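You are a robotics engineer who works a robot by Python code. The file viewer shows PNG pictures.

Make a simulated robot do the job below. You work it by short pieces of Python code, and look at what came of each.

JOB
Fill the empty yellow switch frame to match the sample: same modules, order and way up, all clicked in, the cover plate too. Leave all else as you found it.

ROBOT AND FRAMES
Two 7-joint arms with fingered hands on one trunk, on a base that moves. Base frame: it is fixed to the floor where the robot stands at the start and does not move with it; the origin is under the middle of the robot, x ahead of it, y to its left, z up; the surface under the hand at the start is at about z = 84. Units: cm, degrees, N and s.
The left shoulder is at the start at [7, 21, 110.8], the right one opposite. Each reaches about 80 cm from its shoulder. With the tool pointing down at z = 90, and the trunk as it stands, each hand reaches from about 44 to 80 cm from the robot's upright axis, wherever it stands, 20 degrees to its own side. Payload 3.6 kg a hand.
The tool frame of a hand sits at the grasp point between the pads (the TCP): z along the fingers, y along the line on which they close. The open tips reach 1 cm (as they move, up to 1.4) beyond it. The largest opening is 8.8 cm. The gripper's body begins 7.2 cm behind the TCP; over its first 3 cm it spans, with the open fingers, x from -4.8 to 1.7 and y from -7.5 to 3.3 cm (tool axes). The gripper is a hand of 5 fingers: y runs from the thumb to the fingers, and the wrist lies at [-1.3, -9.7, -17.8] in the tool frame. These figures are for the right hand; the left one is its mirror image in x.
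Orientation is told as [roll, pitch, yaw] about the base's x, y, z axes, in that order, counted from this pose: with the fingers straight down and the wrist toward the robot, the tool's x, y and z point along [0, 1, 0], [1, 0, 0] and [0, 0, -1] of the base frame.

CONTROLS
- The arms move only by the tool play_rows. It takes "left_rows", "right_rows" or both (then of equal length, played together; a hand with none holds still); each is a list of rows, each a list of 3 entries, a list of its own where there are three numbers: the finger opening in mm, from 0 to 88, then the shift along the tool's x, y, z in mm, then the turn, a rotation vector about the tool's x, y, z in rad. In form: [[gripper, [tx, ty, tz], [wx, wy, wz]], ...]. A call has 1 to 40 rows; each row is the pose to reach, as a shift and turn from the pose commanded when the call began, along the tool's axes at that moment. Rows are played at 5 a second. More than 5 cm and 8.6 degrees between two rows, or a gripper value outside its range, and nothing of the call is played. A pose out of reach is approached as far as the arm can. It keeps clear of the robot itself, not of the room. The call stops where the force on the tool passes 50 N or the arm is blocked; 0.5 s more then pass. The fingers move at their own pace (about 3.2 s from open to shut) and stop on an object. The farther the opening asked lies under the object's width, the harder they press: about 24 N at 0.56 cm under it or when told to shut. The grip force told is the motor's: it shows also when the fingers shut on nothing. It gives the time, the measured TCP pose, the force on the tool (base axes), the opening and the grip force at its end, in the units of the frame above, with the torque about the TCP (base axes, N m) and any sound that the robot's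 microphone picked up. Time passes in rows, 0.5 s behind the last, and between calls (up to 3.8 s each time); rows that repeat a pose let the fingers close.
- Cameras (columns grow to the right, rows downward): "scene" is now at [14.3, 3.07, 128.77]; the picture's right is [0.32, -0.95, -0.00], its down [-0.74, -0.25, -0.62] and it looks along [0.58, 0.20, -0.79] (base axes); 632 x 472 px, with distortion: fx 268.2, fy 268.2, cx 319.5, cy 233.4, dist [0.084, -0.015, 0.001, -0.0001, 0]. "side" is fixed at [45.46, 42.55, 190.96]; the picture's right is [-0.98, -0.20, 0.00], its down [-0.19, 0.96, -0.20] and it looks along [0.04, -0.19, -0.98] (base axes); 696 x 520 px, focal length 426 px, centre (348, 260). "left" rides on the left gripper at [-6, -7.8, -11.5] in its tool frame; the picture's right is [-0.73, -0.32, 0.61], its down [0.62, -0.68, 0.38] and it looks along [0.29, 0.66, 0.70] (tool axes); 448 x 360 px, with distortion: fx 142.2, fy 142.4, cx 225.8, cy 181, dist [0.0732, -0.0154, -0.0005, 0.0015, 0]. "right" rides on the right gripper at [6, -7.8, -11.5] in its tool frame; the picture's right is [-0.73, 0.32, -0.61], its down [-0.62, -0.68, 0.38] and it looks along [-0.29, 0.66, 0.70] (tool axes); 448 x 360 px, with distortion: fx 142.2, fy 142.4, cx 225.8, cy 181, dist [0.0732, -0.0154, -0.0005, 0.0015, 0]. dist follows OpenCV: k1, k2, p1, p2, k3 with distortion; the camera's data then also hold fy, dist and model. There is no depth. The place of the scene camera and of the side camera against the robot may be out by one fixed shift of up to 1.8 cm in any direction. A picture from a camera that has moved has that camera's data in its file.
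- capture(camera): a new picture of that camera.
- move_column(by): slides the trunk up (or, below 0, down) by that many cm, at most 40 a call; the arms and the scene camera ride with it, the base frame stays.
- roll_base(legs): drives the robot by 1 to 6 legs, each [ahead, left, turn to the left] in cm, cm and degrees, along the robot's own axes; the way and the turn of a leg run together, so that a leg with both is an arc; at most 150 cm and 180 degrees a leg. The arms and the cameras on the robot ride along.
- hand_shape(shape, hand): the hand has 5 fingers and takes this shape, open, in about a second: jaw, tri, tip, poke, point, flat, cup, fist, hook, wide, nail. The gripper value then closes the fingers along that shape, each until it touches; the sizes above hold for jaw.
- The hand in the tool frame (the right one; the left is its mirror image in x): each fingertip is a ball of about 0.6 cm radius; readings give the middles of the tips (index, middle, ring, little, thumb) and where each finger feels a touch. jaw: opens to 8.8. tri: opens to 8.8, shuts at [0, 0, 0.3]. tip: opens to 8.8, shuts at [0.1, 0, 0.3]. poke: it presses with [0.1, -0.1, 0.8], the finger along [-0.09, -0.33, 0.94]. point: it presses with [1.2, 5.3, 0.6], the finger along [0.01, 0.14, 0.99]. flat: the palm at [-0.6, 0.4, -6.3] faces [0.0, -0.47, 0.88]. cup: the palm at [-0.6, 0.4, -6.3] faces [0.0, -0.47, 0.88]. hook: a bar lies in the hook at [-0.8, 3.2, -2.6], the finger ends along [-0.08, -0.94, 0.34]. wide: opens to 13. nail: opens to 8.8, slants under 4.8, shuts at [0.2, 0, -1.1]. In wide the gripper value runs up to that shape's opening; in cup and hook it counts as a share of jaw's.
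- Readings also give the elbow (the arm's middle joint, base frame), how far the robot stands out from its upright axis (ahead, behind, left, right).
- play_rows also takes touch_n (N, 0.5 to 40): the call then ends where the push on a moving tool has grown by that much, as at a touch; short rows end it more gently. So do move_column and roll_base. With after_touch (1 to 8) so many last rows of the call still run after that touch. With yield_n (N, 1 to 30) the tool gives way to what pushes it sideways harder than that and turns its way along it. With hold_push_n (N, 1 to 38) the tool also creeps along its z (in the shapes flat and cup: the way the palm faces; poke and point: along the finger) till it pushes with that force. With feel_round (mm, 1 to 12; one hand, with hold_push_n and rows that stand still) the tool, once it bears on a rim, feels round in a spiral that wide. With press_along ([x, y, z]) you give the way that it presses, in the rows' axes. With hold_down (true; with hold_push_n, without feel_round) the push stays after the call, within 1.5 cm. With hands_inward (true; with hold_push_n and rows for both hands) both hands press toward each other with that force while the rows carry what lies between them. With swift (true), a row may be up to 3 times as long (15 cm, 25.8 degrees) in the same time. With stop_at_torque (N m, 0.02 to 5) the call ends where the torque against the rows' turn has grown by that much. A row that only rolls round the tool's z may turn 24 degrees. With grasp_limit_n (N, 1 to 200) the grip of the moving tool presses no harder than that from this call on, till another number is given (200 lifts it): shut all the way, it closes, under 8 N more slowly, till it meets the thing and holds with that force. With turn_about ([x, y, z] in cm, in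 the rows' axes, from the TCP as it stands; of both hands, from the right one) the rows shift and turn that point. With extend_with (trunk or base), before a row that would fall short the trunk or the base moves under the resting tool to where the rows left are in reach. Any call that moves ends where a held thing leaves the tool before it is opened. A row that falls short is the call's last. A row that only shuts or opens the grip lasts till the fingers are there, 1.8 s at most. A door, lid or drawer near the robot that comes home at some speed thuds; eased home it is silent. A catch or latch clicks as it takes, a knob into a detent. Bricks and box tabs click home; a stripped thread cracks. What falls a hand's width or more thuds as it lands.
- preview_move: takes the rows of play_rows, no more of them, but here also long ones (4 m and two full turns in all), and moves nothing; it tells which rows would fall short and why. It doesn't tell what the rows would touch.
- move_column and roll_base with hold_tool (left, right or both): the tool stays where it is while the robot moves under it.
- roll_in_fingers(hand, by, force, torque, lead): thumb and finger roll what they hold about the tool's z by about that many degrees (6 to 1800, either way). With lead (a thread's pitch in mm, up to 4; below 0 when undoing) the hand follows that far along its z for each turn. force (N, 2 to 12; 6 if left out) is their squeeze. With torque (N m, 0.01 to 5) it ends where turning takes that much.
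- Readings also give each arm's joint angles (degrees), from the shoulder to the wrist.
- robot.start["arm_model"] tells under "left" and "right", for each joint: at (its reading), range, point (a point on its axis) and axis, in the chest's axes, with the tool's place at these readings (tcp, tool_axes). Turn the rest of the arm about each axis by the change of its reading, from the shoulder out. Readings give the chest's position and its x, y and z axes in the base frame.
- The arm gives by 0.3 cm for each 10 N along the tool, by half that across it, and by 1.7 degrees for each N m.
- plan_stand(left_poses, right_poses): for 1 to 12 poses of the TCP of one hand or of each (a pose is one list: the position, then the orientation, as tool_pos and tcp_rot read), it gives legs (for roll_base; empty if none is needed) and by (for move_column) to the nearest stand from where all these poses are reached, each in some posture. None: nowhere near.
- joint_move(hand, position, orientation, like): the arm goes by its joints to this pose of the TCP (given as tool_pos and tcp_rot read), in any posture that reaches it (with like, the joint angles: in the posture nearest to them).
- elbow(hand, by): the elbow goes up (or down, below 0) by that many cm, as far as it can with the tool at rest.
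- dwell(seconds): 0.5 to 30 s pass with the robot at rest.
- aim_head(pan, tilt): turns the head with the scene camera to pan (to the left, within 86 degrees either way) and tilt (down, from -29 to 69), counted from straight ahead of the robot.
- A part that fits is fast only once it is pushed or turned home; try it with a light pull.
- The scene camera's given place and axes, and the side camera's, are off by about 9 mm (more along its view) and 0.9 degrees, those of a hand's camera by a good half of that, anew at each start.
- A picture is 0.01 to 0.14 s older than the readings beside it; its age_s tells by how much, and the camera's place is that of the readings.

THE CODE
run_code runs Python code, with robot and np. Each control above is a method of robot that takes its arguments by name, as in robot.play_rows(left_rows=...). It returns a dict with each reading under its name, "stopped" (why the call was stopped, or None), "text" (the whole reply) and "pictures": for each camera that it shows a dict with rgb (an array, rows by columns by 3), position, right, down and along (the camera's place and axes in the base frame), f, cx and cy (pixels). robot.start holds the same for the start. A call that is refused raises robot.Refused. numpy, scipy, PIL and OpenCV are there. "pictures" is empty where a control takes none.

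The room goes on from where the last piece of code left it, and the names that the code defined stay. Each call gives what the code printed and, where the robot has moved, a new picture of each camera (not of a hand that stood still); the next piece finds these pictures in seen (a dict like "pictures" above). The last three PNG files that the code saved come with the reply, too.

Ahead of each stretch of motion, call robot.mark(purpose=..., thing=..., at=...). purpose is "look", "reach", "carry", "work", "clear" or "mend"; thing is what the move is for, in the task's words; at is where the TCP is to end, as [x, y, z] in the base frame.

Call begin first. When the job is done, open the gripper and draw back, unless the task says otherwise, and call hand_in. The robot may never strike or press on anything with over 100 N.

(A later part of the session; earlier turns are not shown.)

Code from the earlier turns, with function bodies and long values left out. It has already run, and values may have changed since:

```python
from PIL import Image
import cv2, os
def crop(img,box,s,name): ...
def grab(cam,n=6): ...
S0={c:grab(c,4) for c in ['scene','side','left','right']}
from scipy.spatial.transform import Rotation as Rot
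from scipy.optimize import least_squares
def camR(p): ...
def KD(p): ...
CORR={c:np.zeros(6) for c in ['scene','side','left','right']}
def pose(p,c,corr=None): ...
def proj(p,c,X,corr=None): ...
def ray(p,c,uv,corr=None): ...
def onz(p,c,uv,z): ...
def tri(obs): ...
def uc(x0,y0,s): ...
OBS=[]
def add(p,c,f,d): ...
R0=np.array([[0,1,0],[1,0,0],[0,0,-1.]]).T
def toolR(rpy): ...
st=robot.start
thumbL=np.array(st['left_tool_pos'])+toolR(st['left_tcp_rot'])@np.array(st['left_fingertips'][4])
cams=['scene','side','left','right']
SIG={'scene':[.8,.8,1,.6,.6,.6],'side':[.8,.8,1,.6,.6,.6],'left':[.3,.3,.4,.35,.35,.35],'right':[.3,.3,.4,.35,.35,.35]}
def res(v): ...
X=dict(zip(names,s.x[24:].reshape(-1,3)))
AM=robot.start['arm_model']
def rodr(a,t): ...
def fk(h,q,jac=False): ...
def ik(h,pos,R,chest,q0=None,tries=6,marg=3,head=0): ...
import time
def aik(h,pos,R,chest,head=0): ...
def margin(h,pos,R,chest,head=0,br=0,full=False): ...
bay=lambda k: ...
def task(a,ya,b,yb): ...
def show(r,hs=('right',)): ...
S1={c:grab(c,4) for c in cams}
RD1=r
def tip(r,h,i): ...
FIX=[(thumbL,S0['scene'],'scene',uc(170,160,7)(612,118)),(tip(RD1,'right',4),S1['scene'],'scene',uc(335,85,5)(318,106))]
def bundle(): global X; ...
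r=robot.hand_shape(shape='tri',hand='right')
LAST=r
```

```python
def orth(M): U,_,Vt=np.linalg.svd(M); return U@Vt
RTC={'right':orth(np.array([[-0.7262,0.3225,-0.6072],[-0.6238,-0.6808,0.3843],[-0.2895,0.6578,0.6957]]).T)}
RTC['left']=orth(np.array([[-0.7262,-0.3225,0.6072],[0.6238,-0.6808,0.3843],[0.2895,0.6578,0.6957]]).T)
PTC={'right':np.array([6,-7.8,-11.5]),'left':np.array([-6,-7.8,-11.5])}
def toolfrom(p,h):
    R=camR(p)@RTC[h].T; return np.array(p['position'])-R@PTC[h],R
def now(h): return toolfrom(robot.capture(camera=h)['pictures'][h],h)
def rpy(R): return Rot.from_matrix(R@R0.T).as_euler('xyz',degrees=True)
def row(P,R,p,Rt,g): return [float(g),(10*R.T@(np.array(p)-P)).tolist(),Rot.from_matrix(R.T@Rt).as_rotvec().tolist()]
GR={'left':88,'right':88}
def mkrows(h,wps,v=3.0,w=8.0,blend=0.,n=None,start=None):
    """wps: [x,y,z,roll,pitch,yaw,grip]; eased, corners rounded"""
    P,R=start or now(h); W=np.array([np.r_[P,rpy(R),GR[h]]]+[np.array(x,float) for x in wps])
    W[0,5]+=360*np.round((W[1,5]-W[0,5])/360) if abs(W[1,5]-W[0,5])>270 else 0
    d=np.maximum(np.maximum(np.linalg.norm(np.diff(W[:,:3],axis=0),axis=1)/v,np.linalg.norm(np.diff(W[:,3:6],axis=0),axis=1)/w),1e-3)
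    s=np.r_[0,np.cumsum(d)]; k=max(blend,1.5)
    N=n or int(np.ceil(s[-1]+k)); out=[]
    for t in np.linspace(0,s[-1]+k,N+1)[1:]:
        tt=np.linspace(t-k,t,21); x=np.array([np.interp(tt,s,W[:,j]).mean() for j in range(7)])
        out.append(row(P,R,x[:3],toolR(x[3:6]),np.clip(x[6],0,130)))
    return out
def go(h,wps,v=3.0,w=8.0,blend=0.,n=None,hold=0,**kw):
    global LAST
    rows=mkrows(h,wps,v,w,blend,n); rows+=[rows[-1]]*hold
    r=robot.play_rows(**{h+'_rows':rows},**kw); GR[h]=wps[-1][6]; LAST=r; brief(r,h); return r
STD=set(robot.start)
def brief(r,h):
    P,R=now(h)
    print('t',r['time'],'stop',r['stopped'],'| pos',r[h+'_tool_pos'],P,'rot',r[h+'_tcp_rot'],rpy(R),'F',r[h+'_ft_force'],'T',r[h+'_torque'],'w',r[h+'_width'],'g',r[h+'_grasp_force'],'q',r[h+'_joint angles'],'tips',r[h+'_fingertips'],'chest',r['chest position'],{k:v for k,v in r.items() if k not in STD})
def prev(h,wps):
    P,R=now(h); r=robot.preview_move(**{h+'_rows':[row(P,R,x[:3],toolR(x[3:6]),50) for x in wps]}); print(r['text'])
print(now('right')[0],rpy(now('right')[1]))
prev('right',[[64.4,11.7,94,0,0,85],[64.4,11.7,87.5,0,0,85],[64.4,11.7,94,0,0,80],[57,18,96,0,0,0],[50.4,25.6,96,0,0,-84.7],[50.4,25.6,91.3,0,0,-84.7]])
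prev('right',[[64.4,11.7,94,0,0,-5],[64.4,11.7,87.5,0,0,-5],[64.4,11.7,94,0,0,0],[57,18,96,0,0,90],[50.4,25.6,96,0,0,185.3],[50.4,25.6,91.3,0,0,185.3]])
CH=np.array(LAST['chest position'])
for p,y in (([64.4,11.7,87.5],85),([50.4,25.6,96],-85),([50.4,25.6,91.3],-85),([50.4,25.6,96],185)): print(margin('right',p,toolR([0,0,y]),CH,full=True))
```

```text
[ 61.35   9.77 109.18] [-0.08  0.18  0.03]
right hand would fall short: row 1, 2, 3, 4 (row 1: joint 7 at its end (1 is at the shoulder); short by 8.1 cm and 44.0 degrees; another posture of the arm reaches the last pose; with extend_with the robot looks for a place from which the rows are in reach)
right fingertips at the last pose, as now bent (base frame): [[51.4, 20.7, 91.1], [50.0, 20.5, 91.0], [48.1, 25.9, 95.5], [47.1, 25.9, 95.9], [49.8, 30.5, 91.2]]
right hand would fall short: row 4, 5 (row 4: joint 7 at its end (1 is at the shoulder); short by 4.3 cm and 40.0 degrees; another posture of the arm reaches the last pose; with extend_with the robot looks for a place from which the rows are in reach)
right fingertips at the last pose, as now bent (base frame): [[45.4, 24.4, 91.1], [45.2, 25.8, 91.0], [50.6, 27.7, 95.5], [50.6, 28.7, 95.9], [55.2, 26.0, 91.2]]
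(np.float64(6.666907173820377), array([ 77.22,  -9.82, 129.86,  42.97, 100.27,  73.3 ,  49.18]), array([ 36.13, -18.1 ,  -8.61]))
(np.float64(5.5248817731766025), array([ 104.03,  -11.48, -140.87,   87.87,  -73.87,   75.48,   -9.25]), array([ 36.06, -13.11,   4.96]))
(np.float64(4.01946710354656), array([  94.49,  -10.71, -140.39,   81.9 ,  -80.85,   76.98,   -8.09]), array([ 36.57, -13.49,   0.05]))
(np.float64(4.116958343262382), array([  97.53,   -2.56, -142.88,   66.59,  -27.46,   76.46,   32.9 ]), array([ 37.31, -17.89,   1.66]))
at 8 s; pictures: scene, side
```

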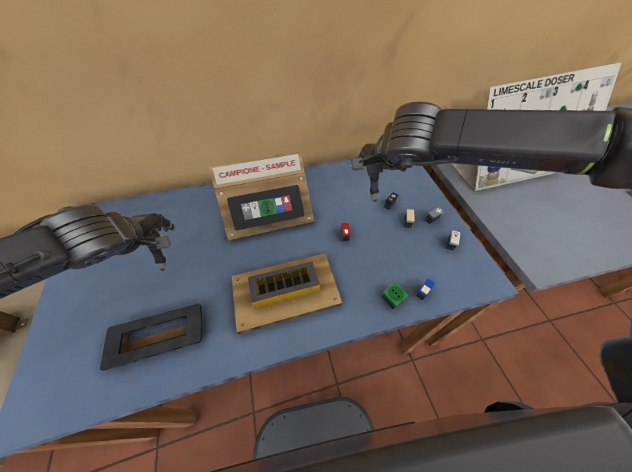

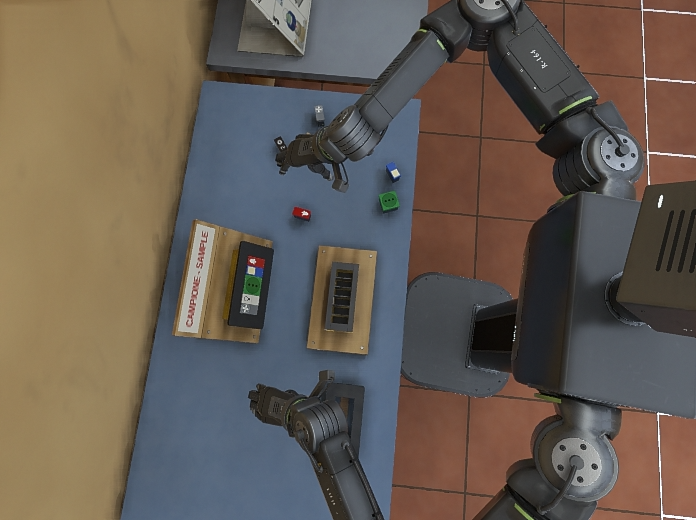

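```python
A=[[64.4,11.7,94,0,0,-5],[64.4,11.7,87.5,0,0,-5],[64.4,11.7,92,0,0,-5],[56,17,96,0,0,-60],[52,22,96,0,0,-120],[50.4,25.6,96,0,0,-174.7],[50.4,25.6,91.3,0,0,-174.7],[50.4,25.6,95,0,0,-174.7]]
B=[[46,10,95,0,0,-110],[43.3,-4.1,92,0,0,-50],[43.3,-4.1,87.5,0,0,-50],[43.3,-4.1,93,0,0,-50],[46,10,96,0,0,-110],[50.2,27.8,96,0,0,-174.7],[50.2,27.8,91.3,0,0,-174.7],[50.2,27.8,95,0,0,-174.7]]
C=[[43,4.3,93,0,0,-155],[43,4.3,87.5,0,0,-155],[43,4.3,94,0,0,-155],[46,18,96,0,0,-75],[49.9,31.2,96,0,0,5],[49.9,31.2,91.3,0,0,5]]
prev('right',A+B+C)
lo,hi=np.array(AM['right']['range']).T
for x in A+B+C:
    Q,_,E,d=aik('right',x[:3],toolR(x[3:]),CH); m=np.minimum(Q-lo,hi-Q).min(1); m[Q[:,2]>-30]=-99; i=m.argmax(); print(x,round(m[i],1),Q[i].round(),(m>0).sum())
```

```text
right hand would fall short: row 13 (row 13: joint 3, 6 at its end (1 is at the shoulder); short by 11.9 cm and 49.0 degrees; another posture of the arm reaches the last pose; with extend_with the robot looks for a place from which the rows are in reach)
right fingertips at the last pose, as now bent (base frame): [[54.5, 32.2, 91.1], [54.8, 30.9, 91.0], [49.3, 29.0, 95.5], [49.3, 28.0, 95.9], [44.7, 30.7, 91.2]]
[64.4, 11.7, 94, 0, 0, -5] 24.1 [  88.   36. -122.   93. -140.   48.  -88.] 24
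[64.4, 11.7, 87.5, 0, 0, -5] 17.8 [  81.   31. -125.   83. -146.   42.  -82.] 22
[64.4, 11.7, 92, 0, 0, -5] 21.9 [  85.   35. -122.   90. -142.   47.  -87.] 23
[56, 17, 96, 0, 0, -60] 7.2 [ 103.    8. -140.   98. -104.   73.  -27.] 5
[52, 22, 96, 0, 0, -120] 0.9 [ 102.   -8. -146.   75.  -52.   78.   -1.] 2
[50.4, 25.6, 96, 0, 0, -174.7] 4.2 [  98.   -3. -143.   67.  -28.   77.   33.] 5
[50.4, 25.6, 91.3, 0, 0, -174.7] 4.1 [  89.   -3. -140.   59.  -34.   77.   33.] 5
[50.4, 25.6, 95, 0, 0, -174.7] 4.0 [  96.   -3. -143.   65.  -28.   76.   32.] 5
[46, 10, 95, 0, 0, -110] 4.2 [ 103.   17. -143.  106.  -82.   76.    8.] 3
[43.3, -4.1, 92, 0, 0, -50] 3.3 [  93.   64. -142.  128. -155.   78.  -41.] 3
[43.3, -4.1, 87.5, 0, 0, -50] 5.3 [  85.   59. -142.  121. -158.   74.  -35.] 7
[43.3, -4.1, 93, 0, 0, -50] 2.9 [  96.   64. -144.  130. -154.   78.  -41.] 2
[46, 10, 96, 0, 0, -110] 4.3 [ 105.   17. -143.  107.  -81.   77.    8.] 3
[50.2, 27.8, 96, 0, 0, -174.7] 3.2 [  96.   -5. -141.   64.  -28.   78.   35.] 4
[50.2, 27.8, 91.3, 0, 0, -174.7] 3.8 [  88.   -7. -142.   56.  -30.   77.   33.] 5
[50.2, 27.8, 95, 0, 0, -174.7] 3.5 [  95.   -5. -141.   62.  -28.   78.   34.] 4
[43, 4.3, 93, 0, 0, -155] 4.5 [  97.   35. -139.  100.  -70.   76.   27.] 4
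[43, 4.3, 87.5, 0, 0, -155] 7.3 [  87.   33. -137.   92.  -73.   74.   26.] 5
[43, 4.3, 94, 0, 0, -155] 4.2 [ 101.   33. -143.  101.  -66.   74.   26.] 4
[46, 18, 96, 0, 0, -75] 4.8 [ 107.    1. -142.  112.  -92.   73.   -1.] 5
[49.9, 31.2, 96, 0, 0, 5] 14.7 [  96.    8. -130.  113. -140.   66.  -57.] 15
[49.9, 31.2, 91.3, 0, 0, 5] 15.4 [  89.    7. -132.  107. -146.   66.  -57.] 20
at 8 s; pictures: scene, side
```

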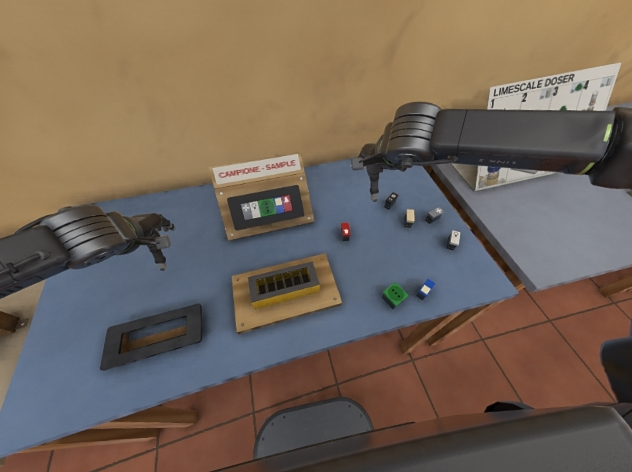

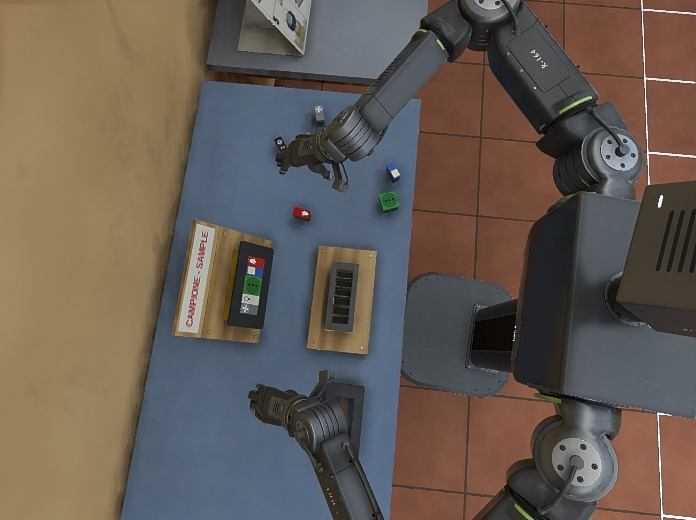

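```python
S2={c:grab(c,4) for c in ('scene','right','left')}
r=go('right',[[64.4,11.75,91,0,0,-5.4,60]],v=3.0,n=10)
S3={c:grab(c,6) for c in ('scene','right','side')}; RD3=r
crop(S3['right']['rgb'],(150,130,330,290),6,'a.png')
```

```text
t 11.6 stop None | pos [64.36, 11.69, 91.04] [64.35 11.8  91.05] rot [-0.1, -0.1, -5.5] [-0.15 -0.01 -5.47] F [1.0, 0.7, 0.7] T [0.01, -0.01, -0.02] w 5.82 g 0.1 q [74.1, 38.7, -107.9, 90.0, -146.7, 52.1, -93.8] tips [[0.63, 3.64, 0.28], [-0.88, 3.59, 0.28], [-2.11, -0.65, -4.66], [-2.97, -0.6, -5.19], [-0.09, -3.76, 0.13]] chest [6.69, 29.64, 130.79] {"right joints allow a turn about the tool's z of": [100.0, -40.0]}
at 12 s; pictures: scene, right, side, a.png
```

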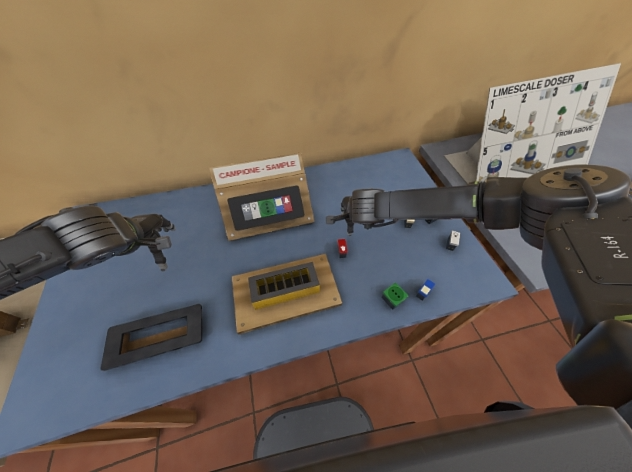

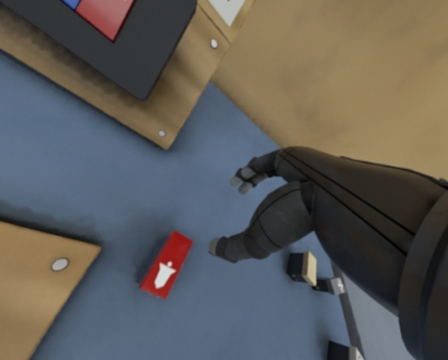

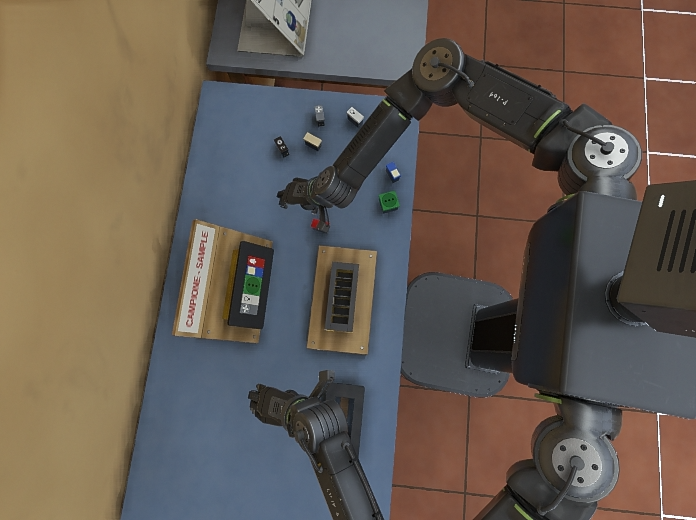

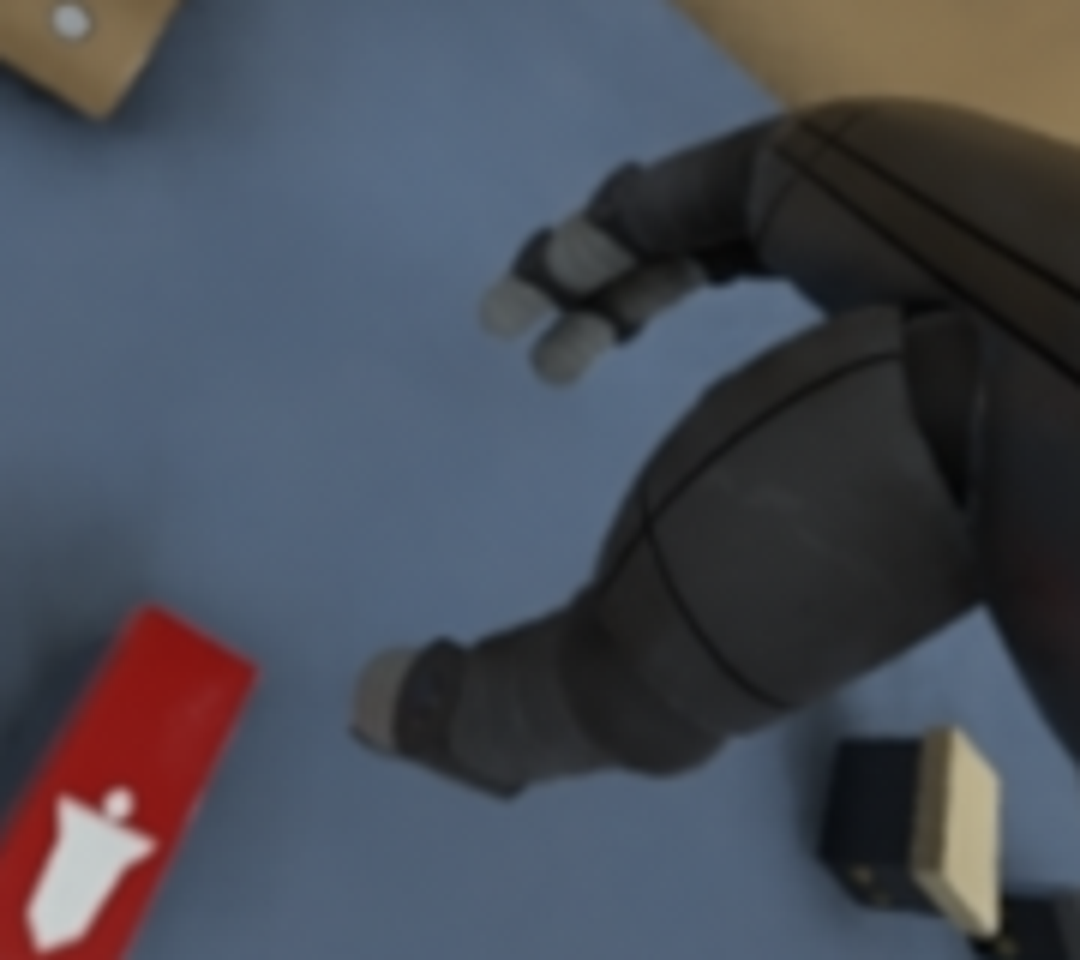

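```python
print(r['text'][-900:])
crop(S3['right']['rgb'],(30,205,210,315),6,'a.png')
crop(S3['scene']['rgb'],(300,185,380,275),10,'b.png')
d=np.abs(S3['side']['rgb'].astype(int)-S1['side']['rgb']).astype(np.uint8); crop(np.clip(d.astype(int)*3,0,255).astype(np.uint8),(160,70,440,490),2,'c.png')
```

```text
52, 4.8, -1.58], [-0.01, -5.0, 0.08]]
left_joint angles: [69.9, 64.1, -89.0, 116.3, 40.1, -59.5, 66.4]
left_elbow: [28.21, 76.78, 125.34]
right_tool_pos: [64.36, 11.69, 91.04]
right_tcp_rot: [-0.1, -0.1, -5.5]
right_ft_force: [1.0, 0.7, 0.7]
right_torque: [0.01, -0.01, -0.02]
right_width: 5.82
right_grasp_force: 0.1
right_shape: tri
right_fingertips: [[0.63, 3.64, 0.28], [-0.88, 3.59, 0.28], [-2.11, -0.65, -4.66], [-2.97, -0.6, -5.19], [-0.09, -3.76, 0.13]]
right_joint angles: [74.1, 38.7, -107.9, 90.0, -146.7, 52.1, -93.8]
right_elbow: [37.95, -8.36, 122.94]
right joints allow a turn about the tool's z of: [100.0, -40.0]
trunk travel left (down, up): [-84.4, 9.6]
robot x, y, heading: [6.55, 29.53, 0.5]
stands out: [63.9, 26.7, 54.0, 45.4]
chest position: [6.69, 29.64, 130.79]
chest axes: [[1.0, 0.001, -0.0029], [-0.001, 1.0, -0.0004], [0.0029, 0.0004, 1.0]]
head pan, tilt: [-10.0, 55.0]
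at 12 s; pictures: a.png, b.png, c.png
```

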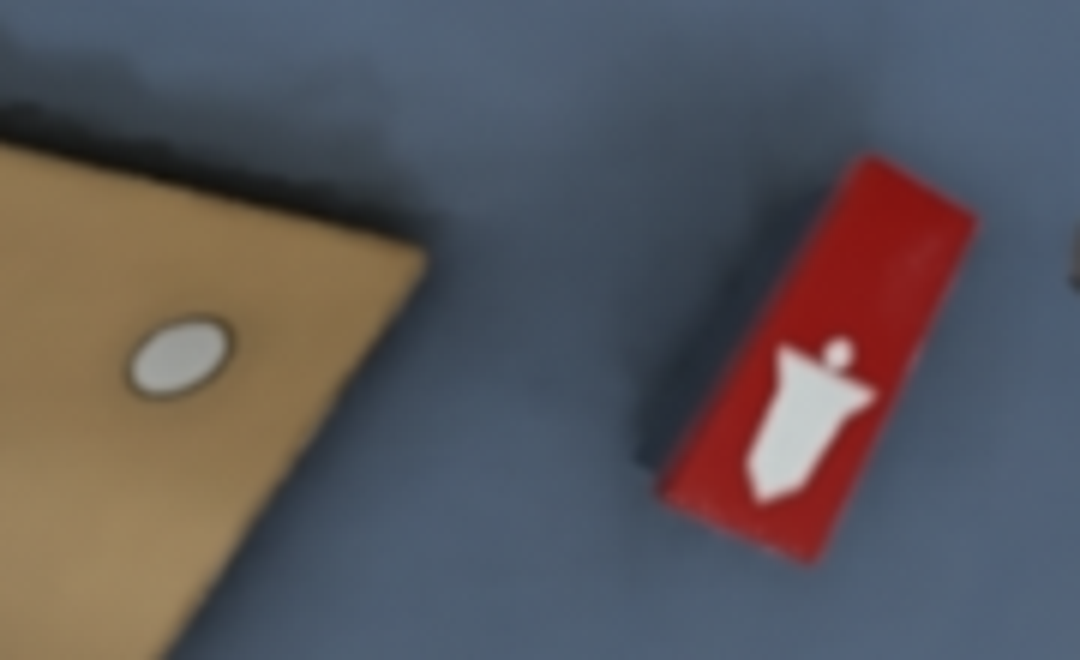

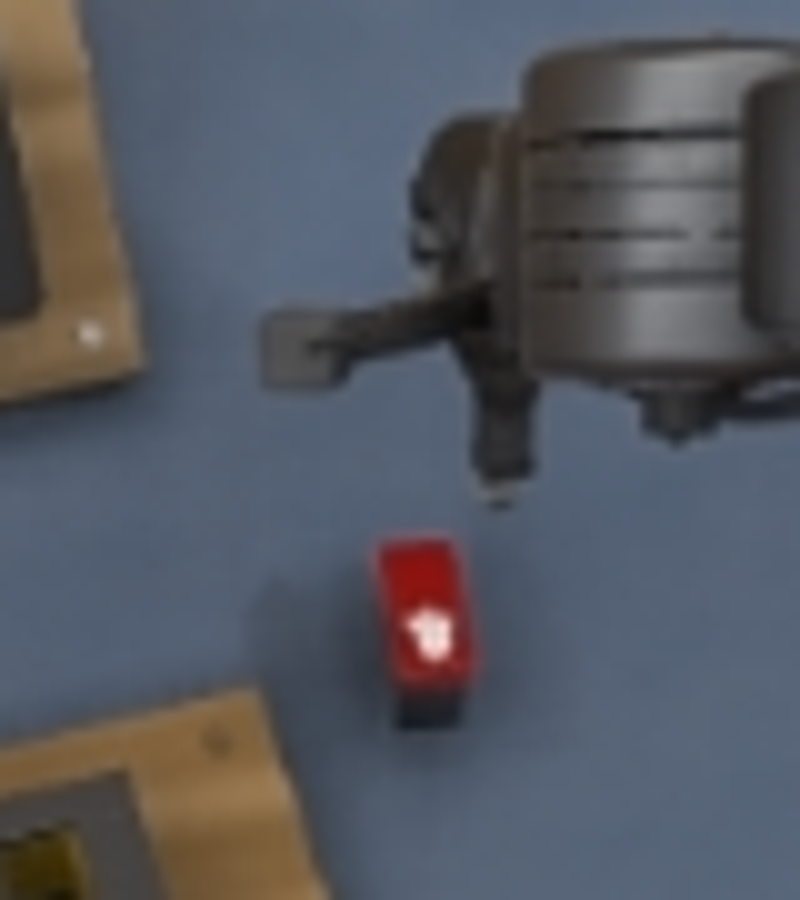

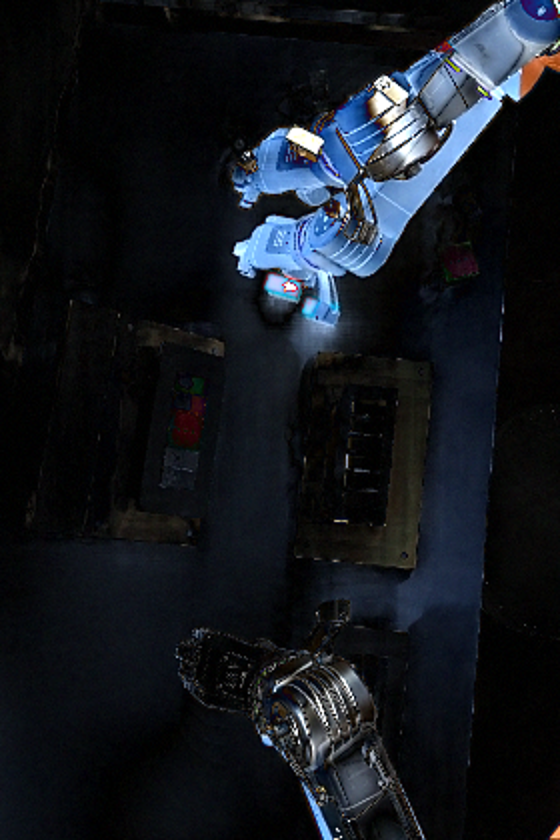

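```python
add(S3['right'],'right',uc(30,205,6),dict(Sfr=(180,357),Bfr=(432,255),R2fl=(865,149),R2fr=(981,216),R2nr=(815,570),R2nl=(663,505),bell2=(804,425)))
add(S3['right'],'right',uc(150,130,6),dict(SS=(71,21),Cfl=(956,727),Cfr=(999,771),Cnr=(996,940),Cnl=(941,882)))
add(S3['scene'],'scene',uc(300,185,10),dict(SS=(90,332),Sfr=(216,740),Bfr=(261,684),Ffr=(128,768),R2fl=(374,541),R2fr=(456,538),R2nr=(478,673),R2nl=(393,676),bell2=(431,633)))
P,R=toolfrom(S3['right'],'right'); f=uc(150,130,6)
FIX+= [(P+R@np.array(RD3['right_fingertips'][0]),S3['right'],'right',f(508,309)),(P+R@np.array(RD3['right_fingertips'][1]),S3['right'],'right',f(558,357))]*2
print([proj(p,c,Q)[0]-uv for Q,p,c,uv in FIX])
bundle()
```

```text
[array([-0.22, -1.42]), array([-0.23,  0.37]), array([-1.11, -0.24]), array([-0.63, -0.11]), array([-1.11, -0.24]), array([-0.63, -0.11])]
scene [ 0.11 -1.67 -2.49  0.03  0.5  -0.05] [0.16 0.2  0.2  0.18 0.15 0.15]
side [-0.31 -0.33 -1.07  0.05 -0.11  0.25] [0.48 0.33 0.25 0.17 0.25 0.13]
left [-0.27 -0.08 -0.58 -0.47  0.19 -0.04] [0.13 0.14 0.19 0.2  0.18 0.15]
right [-0.46  0.13  0.63  0.14 -0.17  0.01] [0.08 0.07 0.2  0.18 0.17 0.13]
[[ 0.02 -0.02  0.01  0.01  0.03 -0.02]
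 [-0.    0.02 -0.   -0.06 -0.02  0.06]
 [-0.01 -0.01  0.01  0.02  0.02 -0.03]
 [ 0.02  0.03 -0.05 -0.02 -0.01 -0.01]
 [-0.   -0.02 -0.    0.03  0.03 -0.07]
 [-0.01  0.02 -0.01 -0.01  0.02  0.01]
 [-0.01 -0.01  0.04  0.02 -0.01  0.04]
 [-0.    0.    0.   -0.03 -0.02 -0.  ]]
Bfl [55.97 44.8  85.57] [0.17 0.12 0.21]
Bfr [58.44 18.97 85.68] [0.15 0.1  0.18]
Bnl [41.15 43.34 85.48] [0.17 0.13 0.23]
Bnr [43.58 17.51 85.55] [0.15 0.11 0.21]
Cfl [68.32 -8.15 87.88] [0.16 0.11 0.17]
Cfr [ 67.64 -10.12  87.94] [0.16 0.11 0.17]
Cnl [64.04 -6.66 87.81] [0.15 0.11 0.16]
Cnr [63.33 -8.54 87.99] [0.15 0.11 0.16]
Ffl [52.31 39.66 90.34] [0.16 0.11 0.19]
Ffr [53.86 23.36 90.44] [0.15 0.1  0.17]
Fnl [45.76 38.97 90.38] [0.17 0.11 0.2 ]
Fnr [47.3  22.76 90.45] [0.15 0.11 0.19]
Lfl [ 58.47 -17.87  88.06] [0.16 0.12 0.19]
Lfr [ 57.42 -19.63  88.13] [0.16 0.12 0.19]
Lnl [ 54.68 -15.56  87.93] [0.16 0.11 0.18]
Lnr [ 53.66 -17.36  88.04] [0.16 0.12 0.19]
Ofl [51.21 37.84 90.5 ] [0.17 0.11 0.2 ]
Ofr [52.4  24.98 90.63] [0.15 0.1  0.17]
Onl [47.23 37.42 90.46] [0.16 0.11 0.19]
Onr [48.39 24.56 90.63] [0.16 0.1  0.2 ]
R2fl [61.2  15.12 87.97] [0.18 0.13 0.36]
R2fr [61.23 12.69 87.39] [0.17 0.17 0.36]
R2nl [56.86 15.27 87.81] [0.14 0.11 0.25]
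R2nr [56.68 13.1  87.6 ] [0.14 0.12 0.23]
Rfl [66.62 12.61 87.83] [0.16 0.1  0.17]
Rfr [66.45 10.58 87.8 ] [0.15 0.1  0.17]
Rnl [62.21 13.   87.77] [0.16 0.1  0.18]
Rnr [62.   11.   87.84] [0.15 0.1  0.17]
SBL [69.12 44.57 86.21] [0.21 0.12 0.28]
SS [71.24 21.7  86.41] [0.16 0.1  0.17]
STL [77.54 45.46 94.88] [0.19 0.12 0.18]
STR [79.77 22.56 94.91] [0.18 0.11 0.19]
Sfl [54.71 43.17 85.71] [0.17 0.11 0.22]
Sfr [56.86 20.34 85.81] [0.15 0.1  0.17]
Snl [42.73 42.1  85.72] [0.17 0.13 0.22]
Snr [44.91 19.16 85.8 ] [0.15 0.1  0.19]
Wfl [45.6  67.78 86.84] [0.2  0.18 0.26]
Wfr [46.64 54.34 87.07] [0.2  0.16 0.24]
Wnl [41.1  67.31 86.83] [0.21 0.19 0.28]
Wnr [42.34 53.95 86.8 ] [0.19 0.16 0.25]
bell [63.39 11.93 87.93] [0.15 0.1  0.16]
bell2 [57.94 14.16 87.99] [0.14 0.12 0.25]
fan [ 66.02 -17.25  87.99] [0.17 0.12 0.18]
gc [42.94  4.3  87.9 ] [0.15 0.11 0.19]
gf [43.81  4.7  87.86] [0.15 0.11 0.19]
gn [42.06  3.89 87.91] [0.15 0.11 0.19]
pil [42.68 -3.24 87.9 ] [0.15 0.12 0.19]
sBR [70.63 20.08 85.25] [0.17 0.11 0.19]
sbell [71.55 27.8  95.4 ] [0.16 0.1  0.16]
sfan [70.54 38.72 95.45] [0.17 0.11 0.17]
sg [70.38 33.17 94.72] [0.16 0.1  0.17]
spil [71.34 29.99 95.44] [0.16 0.1  0.16]
tv [74.2  -5.93 87.91] [0.16 0.11 0.17]
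0.24949309086606059 [-0.36 -0.13  0.17  0.04]
at 12 s; pictures: none, as the robot has not moved
```

```python
from scipy.ndimage import map_coordinates, gaussian_filter
M=dict(fx=49.8,fy=31.19,fa=5.4,fz=90.5,fhx=3.3,fhy=8.17,ft=0.2,ohx=2.0,ohy=6.47,bz=85.57,bhx=7.46,bhy=12.97,
  mz=87.9,mhx=2.23,mhy=1.08,ghy=2.2,ct=0.8,mH=3.9,dhx=1.9,dhy=.88,
  redx=59,redy=14.05,reda=178,bluex=43.3,bluey=-4,bluea=130,greenx=42.95,greeny=4.3,greena=205,whitex=56.05,whitey=-17.6,whitea=-31,fanx=65.7,fany=-16.4,fana=-72,creamx=65.83,creamy=-8.37,creama=-20,red0x=64.32,red0y=11.8,red0a=174.6,
  px=43.9,py=60.85,pa=4.9,pz=86.9,phx=4.3,phy=9.8,pt=.7,whx=2.22,why=6.73)
def rz(a): return rodr([0,0,1],np.radians(a))
def boxes(name,M):
    # centre, rotation, half sizes, kind
    if name=='frame':
        R=rz(M['fa']); c=lambda z:np.array([M['fx'],M['fy'],z])
        return [(c(M['fz']-M['ft']/2),R,np.array([M['fhx'],M['fhy'],M['ft']/2]),'silh'),(c(M['fz']-M['ft']/2),R,np.array([M['ohx'],M['ohy'],M['ft']/2]),'hole'),
                (c((M['fz']+M['bz']-M['ft'])/2),R,np.array([M['fhx']-.01,M['fhy']-.01,(M['fz']-M['bz']-M['ft'])/2]),'occ'),(c(M['bz']-.75),R,np.array([M['bhx'],M['bhy'],.75]),'top')]
    if name=='plate':
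        R=rz(M['pa']); c=np.array([M['px'],M['py'],M['pz']-M['pt']/2])
        return [(c,R,np.array([M['phx'],M['phy'],M['pt']/2]),'silh'),(c,R,np.array([M['whx'],M['why'],M['pt']/2]),'hole')]
    R=rz(M[name+'a'])@Rot.from_euler('xy',[M.get(name+'r',0),M.get(name+'p',0)],degrees=True).as_matrix(); top=np.array([M[name+'x'],M[name+'y'],M.get(name+'z',M['mz'])])
    if name.startswith('plate'):
        c=top-R[:,2]*M['pt']/2
        return [(c,R,np.array([M['phx'],M['phy'],M['pt']/2]),'silh'),(c,R,np.array([M['whx'],M['why'],M['pt']/2]),'hole')]
    hy=M['ghy'] if name.startswith('green') else M['mhy']
    return [(top-R[:,2]*M['ct']/2,R,np.array([M['mhx'],hy,M['ct']/2]),'sil'),(top-R[:,2]*(M['mH']+M['ct'])/2,R,np.array([M['dhx'],hy-M['mhy']+M['dhy'],(M['mH']-M['ct'])/2]),'sil')]
def hits(o,Q,b,pad=0):
    c,R,h,_=b; a=R.T@(o-c); d=(Q-o)@R; t1=(-h-pad-a)/d; t2=(h+pad-a)/d
    tn=np.minimum(t1,t2).max(1); tf=np.maximum(t1,t2).min(1); return (tn<tf)&(tn<.995)&(tn>0)
def handmask(p,c,rd):
    m=np.zeros(p['rgb'].shape[:2],np.uint8)
    if c not in('left','right'): return m
    P,R=toolfrom(p,c); t=proj(p,c,P+np.array(rd[c+'_fingertips'])@R.T).round().astype(int)
    mx=(lambda x:x) if c=='right' else (lambda x:462-x)
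    cv2.fillPoly(m,[np.array([(mx(x),y) for x,y in [(246,156),(285,143),(470,180),(470,360),(400,360),(315,245),(255,262),(246,205),(275,180)]])],1)
    for i,b,w in ((0,(256,166),13),(1,(262,174),12),(4,(262,235),22)): cv2.line(m,tuple(int(x) for x in t[i]),(mx(b[0]),b[1]),1,w)
    return m
def samples(V,M,win=2.0):
    p,c=V['p'],V['c']; corr={c:CORR[c]+V.get('d',0)}; o,_=pose(p,c,corr); out=[]
    if 'img' not in V: V['img']=gaussian_filter(p['rgb'].astype(float),(.5,.5,0))
    allb=[(n,i,b) for n in V['objs'] for i,b in enumerate(boxes(n,M))]; H,W=V['img'].shape[:2]
    for n,i,b in allb:
        cc,R,h,kind=b
        if kind=='occ': continue
        a=R.T@(o-cc); U=[];Tn=[]
        for ax in range(3):
            j,k=[x for x in range(3) if x!=ax]
            for sj in(-1,1):
              for sk in(-1,1):
                v1=a[j]*sj>h[j]; v2=a[k]*sk>h[k]
                if kind=='hole': ok=ax!=2 and ((sk==1)==v1)
                elif kind=='top': ok=ax!=2 and sk==1
                else: ok=v1!=v2 and not(kind=='silh' and ax==2)
                if not ok: continue
                e=np.zeros((2,3)); e[:,j]=sj;e[:,k]=sk;e[:,ax]=[-1,1]
                Q=cc+(e*h)@R.T; L=min(300,p['f']*np.linalg.norm(np.cross(Q[0]-o,Q[1]-o))/np.linalg.norm(Q[0]-o)/np.linalg.norm(Q[1]-o))
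                if L<4.5: continue
                m=max(2*1.7/L,.5/h[ax] if n.startswith('plate') else 0); ns=int(np.clip((L-3)/2+1,1,24))
                for t in (np.linspace(-1+m,1-m,ns) if ns>1 else [0]):
                    u=e[0].copy(); u[ax]=t; U.append(u); Tn.append(R[:,ax])
        if not U: continue
        U=np.array(U); Q=cc+(U*h)@R.T; uv=proj(p,c,Q,corr); tg=proj(p,c,Q+.01*np.array(Tn),corr)-uv; tg/=np.linalg.norm(tg,axis=1)[:,None]; nn=tg[:,::-1]*[1,-1]
        cs=((Q-o)@camR(p)[:,2])/np.linalg.norm(Q-o,axis=1)
        ok=(uv[:,0]>4)&(uv[:,0]<W-5)&(uv[:,1]>4)&(uv[:,1]<H-5)&(cs>.45)
        for n2,i2,b2 in allb:
            if (n2,i2)!=(n,i) and b2[3] in('sil','occ','silh') and not(n==n2 and kind in('hole','silh')): ok&=~hits(o,Q,b2,.12 if n2!=n or i2<i else 0)
        if 'mask' in V: ok&=V['mask'][np.clip(np.nan_to_num(uv[:,1]),0,H-1).astype(int),np.clip(np.nan_to_num(uv[:,0]),0,W-1).astype(int)]==0
        U,uv,nn,tg=U[ok],uv[ok],nn[ok],tg[ok]
        if not len(U): continue
        s=np.arange(-win-.5,win+.51,.1); pr=0
        for dt in(-.7,0,.7):
            pts=uv[:,None]+nn[:,None]*s[None,:,None]+dt*tg[:,None]
            pr=pr+np.stack([map_coordinates(V['img'][...,ch],[pts[...,1],pts[...,0]],order=3,prefilter=False) for ch in range(3)],-1)/3
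        g=np.linalg.norm(pr[:,10:]-pr[:,:-10],axis=2); im=g.argmax(1); ok=(im>0)&(im<g.shape[1]-1)&(g.max(1)>7)
        if ok.any(): out.append((n,i,U[ok],(uv+nn*s[5:-5][im][:,None])[ok],nn[ok]))
    return out
def efit(VS,keys,fcams=(),dpose=False,wins=(2.5,1.5,1.2),prior=None,quiet=False):
    for win in wins:
        SM=[samples(V,M,win) for V in VS]; M0=dict(M); nk=len(keys); nc=6*len(fcams)
        def res(v):
            m=dict(M0); m.update(zip(keys,v[:nk])); corr=dict(CORR); corr.update({c:v[nk+6*i:nk+6*i+6] for i,c in enumerate(fcams)}); r=[]; B={}
            for vi,(V,S) in enumerate(zip(VS,SM)):
                d=v[nk+nc+6*vi:nk+nc+6*vi+6] if dpose else V.get('d',0)
                if S:
                    Q=[]
                    for n,i,U,uv,nn in S:
                        if n not in B: B[n]=boxes(n,m)
                        cc,R,h,_=B[n][i]; Q.append(cc+(U*h)@R.T)
                    r.append(((proj(V['p'],V['c'],np.vstack(Q),{V['c']:corr[V['c']]+d})-np.vstack([s[3] for s in S]))*np.vstack([s[4] for s in S])).sum(1)/.4)
            e=np.concatenate(r); r=[np.sign(e)*np.sqrt(np.log1p(e*e))]; res.n=len(e); res.e=e*.4
            if dpose: r.append((v[nk+nc:].reshape(-1,6)/[.02,.02,.02,.04,.04,.04]).ravel())
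            r+=[corr[c]/SIG[c] for c in fcams]
            r+=[(proj(p,c,P,corr)[0]-uv)/1. for P,p,c,uv in FIX if c in fcams]
            r.append([(m[k]-(prior[k][0] if prior and k in prior else M0[k]))/(prior[k][1] if prior and k in prior else (10 if k[-1] in 'arp' else 1)) for k in keys])
            return np.concatenate(r)
        v0=np.r_[[M[k] for k in keys],np.ravel([CORR[c] for c in fcams]),np.ravel([V.get('d',np.zeros(6)) for V in VS]) if dpose else []]
        s=least_squares(res,v0,max_nfev=15); res(s.x)
        M.update(zip(keys,s.x[:nk]))
        for i,c in enumerate(fcams): CORR[c]=s.x[nk+6*i:nk+6*i+6]
        if dpose:
            for vi,V in enumerate(VS): V['d']=s.x[nk+nc+6*vi:nk+nc+6*vi+6]
    sd=np.sqrt(np.diag(np.linalg.inv(s.jac.T@s.jac)))
    print('n',res.n,'med',round(np.median(np.abs(res.e)),3),' '.join(f'{k}={M[k]:.2f}({e:.2f})' for k,e in zip(keys,sd)))
    for i,c in enumerate(fcams): print(c,CORR[c],sd[nk+6*i:nk+6*i+6])
    if dpose and not quiet:
        for V in VS: print(V['c'],V['d'])
def view(p,c,objs,rd=None):
    V=dict(p=p,c=c,objs=objs)
    if rd is not None: V['mask']=handmask(p,c,rd)
    return V
def overlay(V,box,s,name):
    from PIL import ImageDraw
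    im=Image.fromarray(V['p']['rgb']).crop(box); im=im.resize((int(im.width*s),int(im.height*s)),Image.BICUBIC); D=ImageDraw.Draw(im); f=lambda uv:(uv+.5-np.array(box[:2]))*s-.5
    for n,i,U,uv,nn in samples(V,M,1.5):
        cc,R,h,_=boxes(n,M)[i]
        for a,b in zip(f(proj(V['p'],V['c'],cc+(U*h)@R.T,{V['c']:CORR[V['c']]+V.get('d',0)})),f(uv)):
            D.ellipse([b[0]-1.5,b[1]-1.5,b[0]+1.5,b[1]+1.5],fill=(255,0,255)); D.ellipse([a[0]-1.5,a[1]-1.5,a[0]+1.5,a[1]+1.5],fill=(0,255,0))
    im.save(name)
mods=['blue','green','white','fan','cream']
VS=[view(S0['scene'],'scene',['frame','plate','red0']+mods),view(S1['scene'],'scene',['frame','plate','red0']+mods),view(S3['scene'],'scene',['frame','plate','red','blue','green','white']),
 view(S0['side'],'side',['plate','red0']+mods),view(S1['side'],'side',['frame','red0','blue','green']),
 view(S0['left'],'left',['frame','plate','red0','cream'],st),view(S1['left'],'left',['frame','plate'],RD1),
 view(S0['right'],'right',['red0','white','fan','cream','blue'],st),view(S1['right'],'right',['frame','red0','white'],RD1),view(S3['right'],'right',['frame','red','cream'],RD3)]
t0=time.time(); efit(VS,list(M),cams,True); print(time.time()-t0)
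overlay(VS[-1],(30,205,330,315),4,'a.png'); overlay(VS[1],(195,150,515,310),4,'b.png'); overlay(VS[5],(110,0,448,360),3,'c.png')
```

```text
n 2621 med 0.116 fx=49.79(0.08) fy=31.15(0.06) fa=5.45(0.07) fz=90.59(0.09) fhx=3.32(0.01) fhy=8.20(0.01) ft=-0.07(0.03) ohx=2.00(0.01) ohy=6.43(0.02) bz=85.67(0.09) bhx=7.48(0.01) bhy=12.98(0.01) mz=87.94(0.09) mhx=2.15(0.01) mhy=0.99(0.01) ghy=2.09(0.01) ct=0.89(0.03) mH=3.71(0.02) dhx=1.97(0.01) dhy=0.91(0.01) redx=58.93(0.07) redy=14.02(0.05) reda=176.09(0.30) bluex=43.26(0.08) bluey=-3.99(0.06) bluea=128.29(0.58) greenx=42.96(0.07) greeny=4.28(0.06) greena=206.45(0.41) whitex=56.11(0.08) whitey=-17.70(0.06) whitea=-31.20(0.60) fanx=65.64(0.08) fany=-16.28(0.06) fana=-70.75(0.77) creamx=65.85(0.08) creamy=-8.40(0.06) creama=-18.58(0.49) red0x=64.32(0.07) red0y=11.85(0.05) red0a=174.73(0.46) px=43.95(0.09) py=60.72(0.07) pa=5.38(0.08) pz=87.10(0.10) phx=4.49(0.01) phy=9.70(0.02) pt=0.69(0.02) whx=2.25(0.01) why=6.66(0.02)
scene [ 0.23 -1.75 -2.47 -0.03  0.42  0.  ] [0.09 0.07 0.11 0.06 0.06 0.06]
side [-0.12 -0.66 -0.85 -0.11 -0.2   0.23] [0.25 0.2  0.12 0.1  0.13 0.07]
left [-0.2  -0.08 -0.57 -0.49  0.1   0.06] [0.08 0.07 0.09 0.08 0.09 0.06]
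right [-0.38  0.13  0.67  0.02 -0.36  0.02] [0.05 0.05 0.1  0.09 0.07 0.06]
scene [ 0.01 -0.01  0.01  0.03  0.02  0.  ]
scene [-0.    0.01 -0.02 -0.03 -0.01 -0.02]
scene [-0.   -0.    0.   -0.01 -0.01  0.02]
side [-0.    0.    0.01 -0.    0.   -0.  ]
side [ 0.   -0.   -0.01  0.   -0.    0.  ]
left [ 0.    0.02  0.01 -0.03 -0.01  0.02]
left [-0.   -0.02 -0.01  0.02  0.01 -0.02]
right [ 0.02  0.01  0.01 -0.    0.03 -0.01]
right [-0.02  0.   -0.   -0.   -0.05  0.02]
right [ 0.   -0.01 -0.    0.    0.02 -0.01]
12.608789443969727
at 12 s; pictures: a.png, b.png, c.png
```

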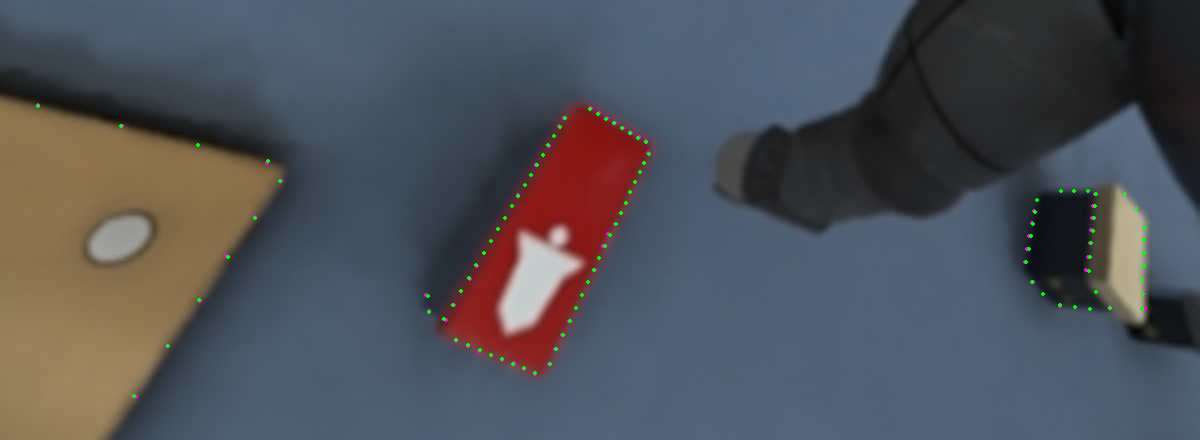

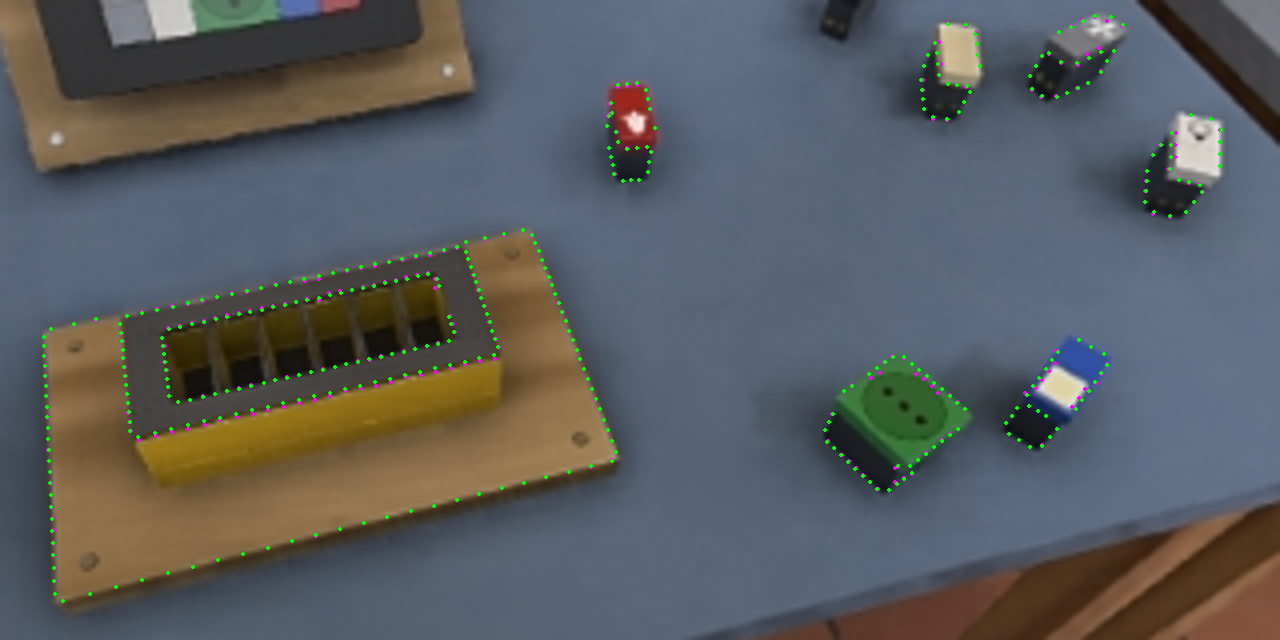

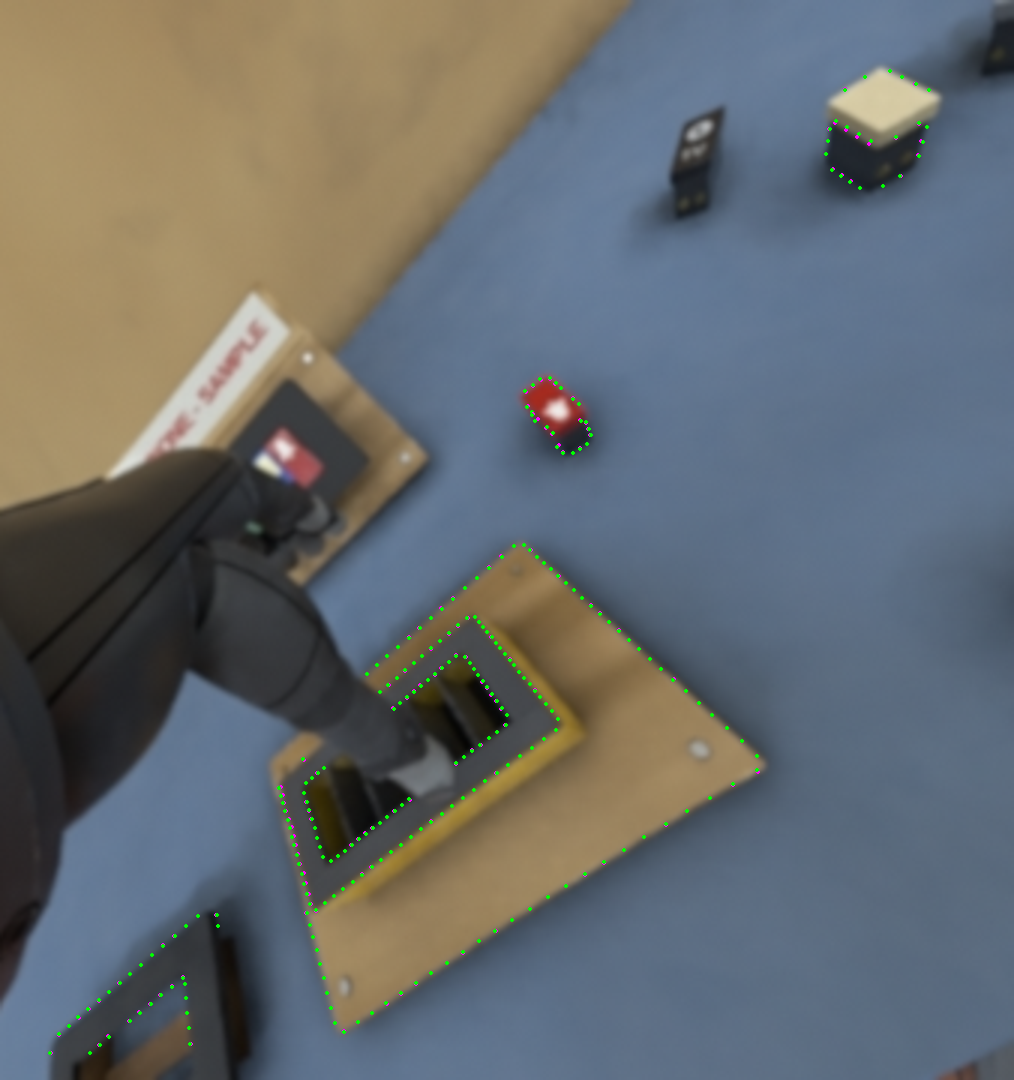

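```python
M['ft']=0.02
robot.mark(purpose='reach',thing='red bell module',at=[58.95,14.12,87.7])
r=go('right',[[58.97,14.12,90.5,0,0,-3.9,58],[58.97,14.12,87.72,0,0,-3.9,56]],v=1.6)
S4={c:grab(c,4) for c in ('right',)}; RD4=r
V=view(S4['right'],'right',['frame','red'],r); VS.append(V)
efit([V],['redx','redy','reda'])
overlay(V,(160,140,310,270),7,'a.png')
```

```text
t 13.5 stop None | pos [59.05, 13.93, 87.7] [58.87 14.16 87.8 ] rot [0.1, -0.2, -4.0] [ 0.29 -0.06 -3.9 ] F [0.7, 1.2, -0.6] T [-0.04, 0.0, -0.05] w 5.55 g 0.0 q [68.4, 39.4, -108.7, 97.8, -157.0, 56.4, -85.4] tips [[0.7, 3.39, 0.25], [-0.77, 3.43, 0.3], [-2.11, -0.65, -4.66], [-2.97, -0.6, -5.19], [-0.01, -3.45, 0.21]] chest [6.66, 29.64, 130.79] {"right joints allow a turn about the tool's z of": [110.0, -60.0]}
n 83 med 0.254 redx=58.84(0.01) redy=14.20(0.01) reda=175.20(0.41)
at 14 s; pictures: scene, right, side, a.png
```

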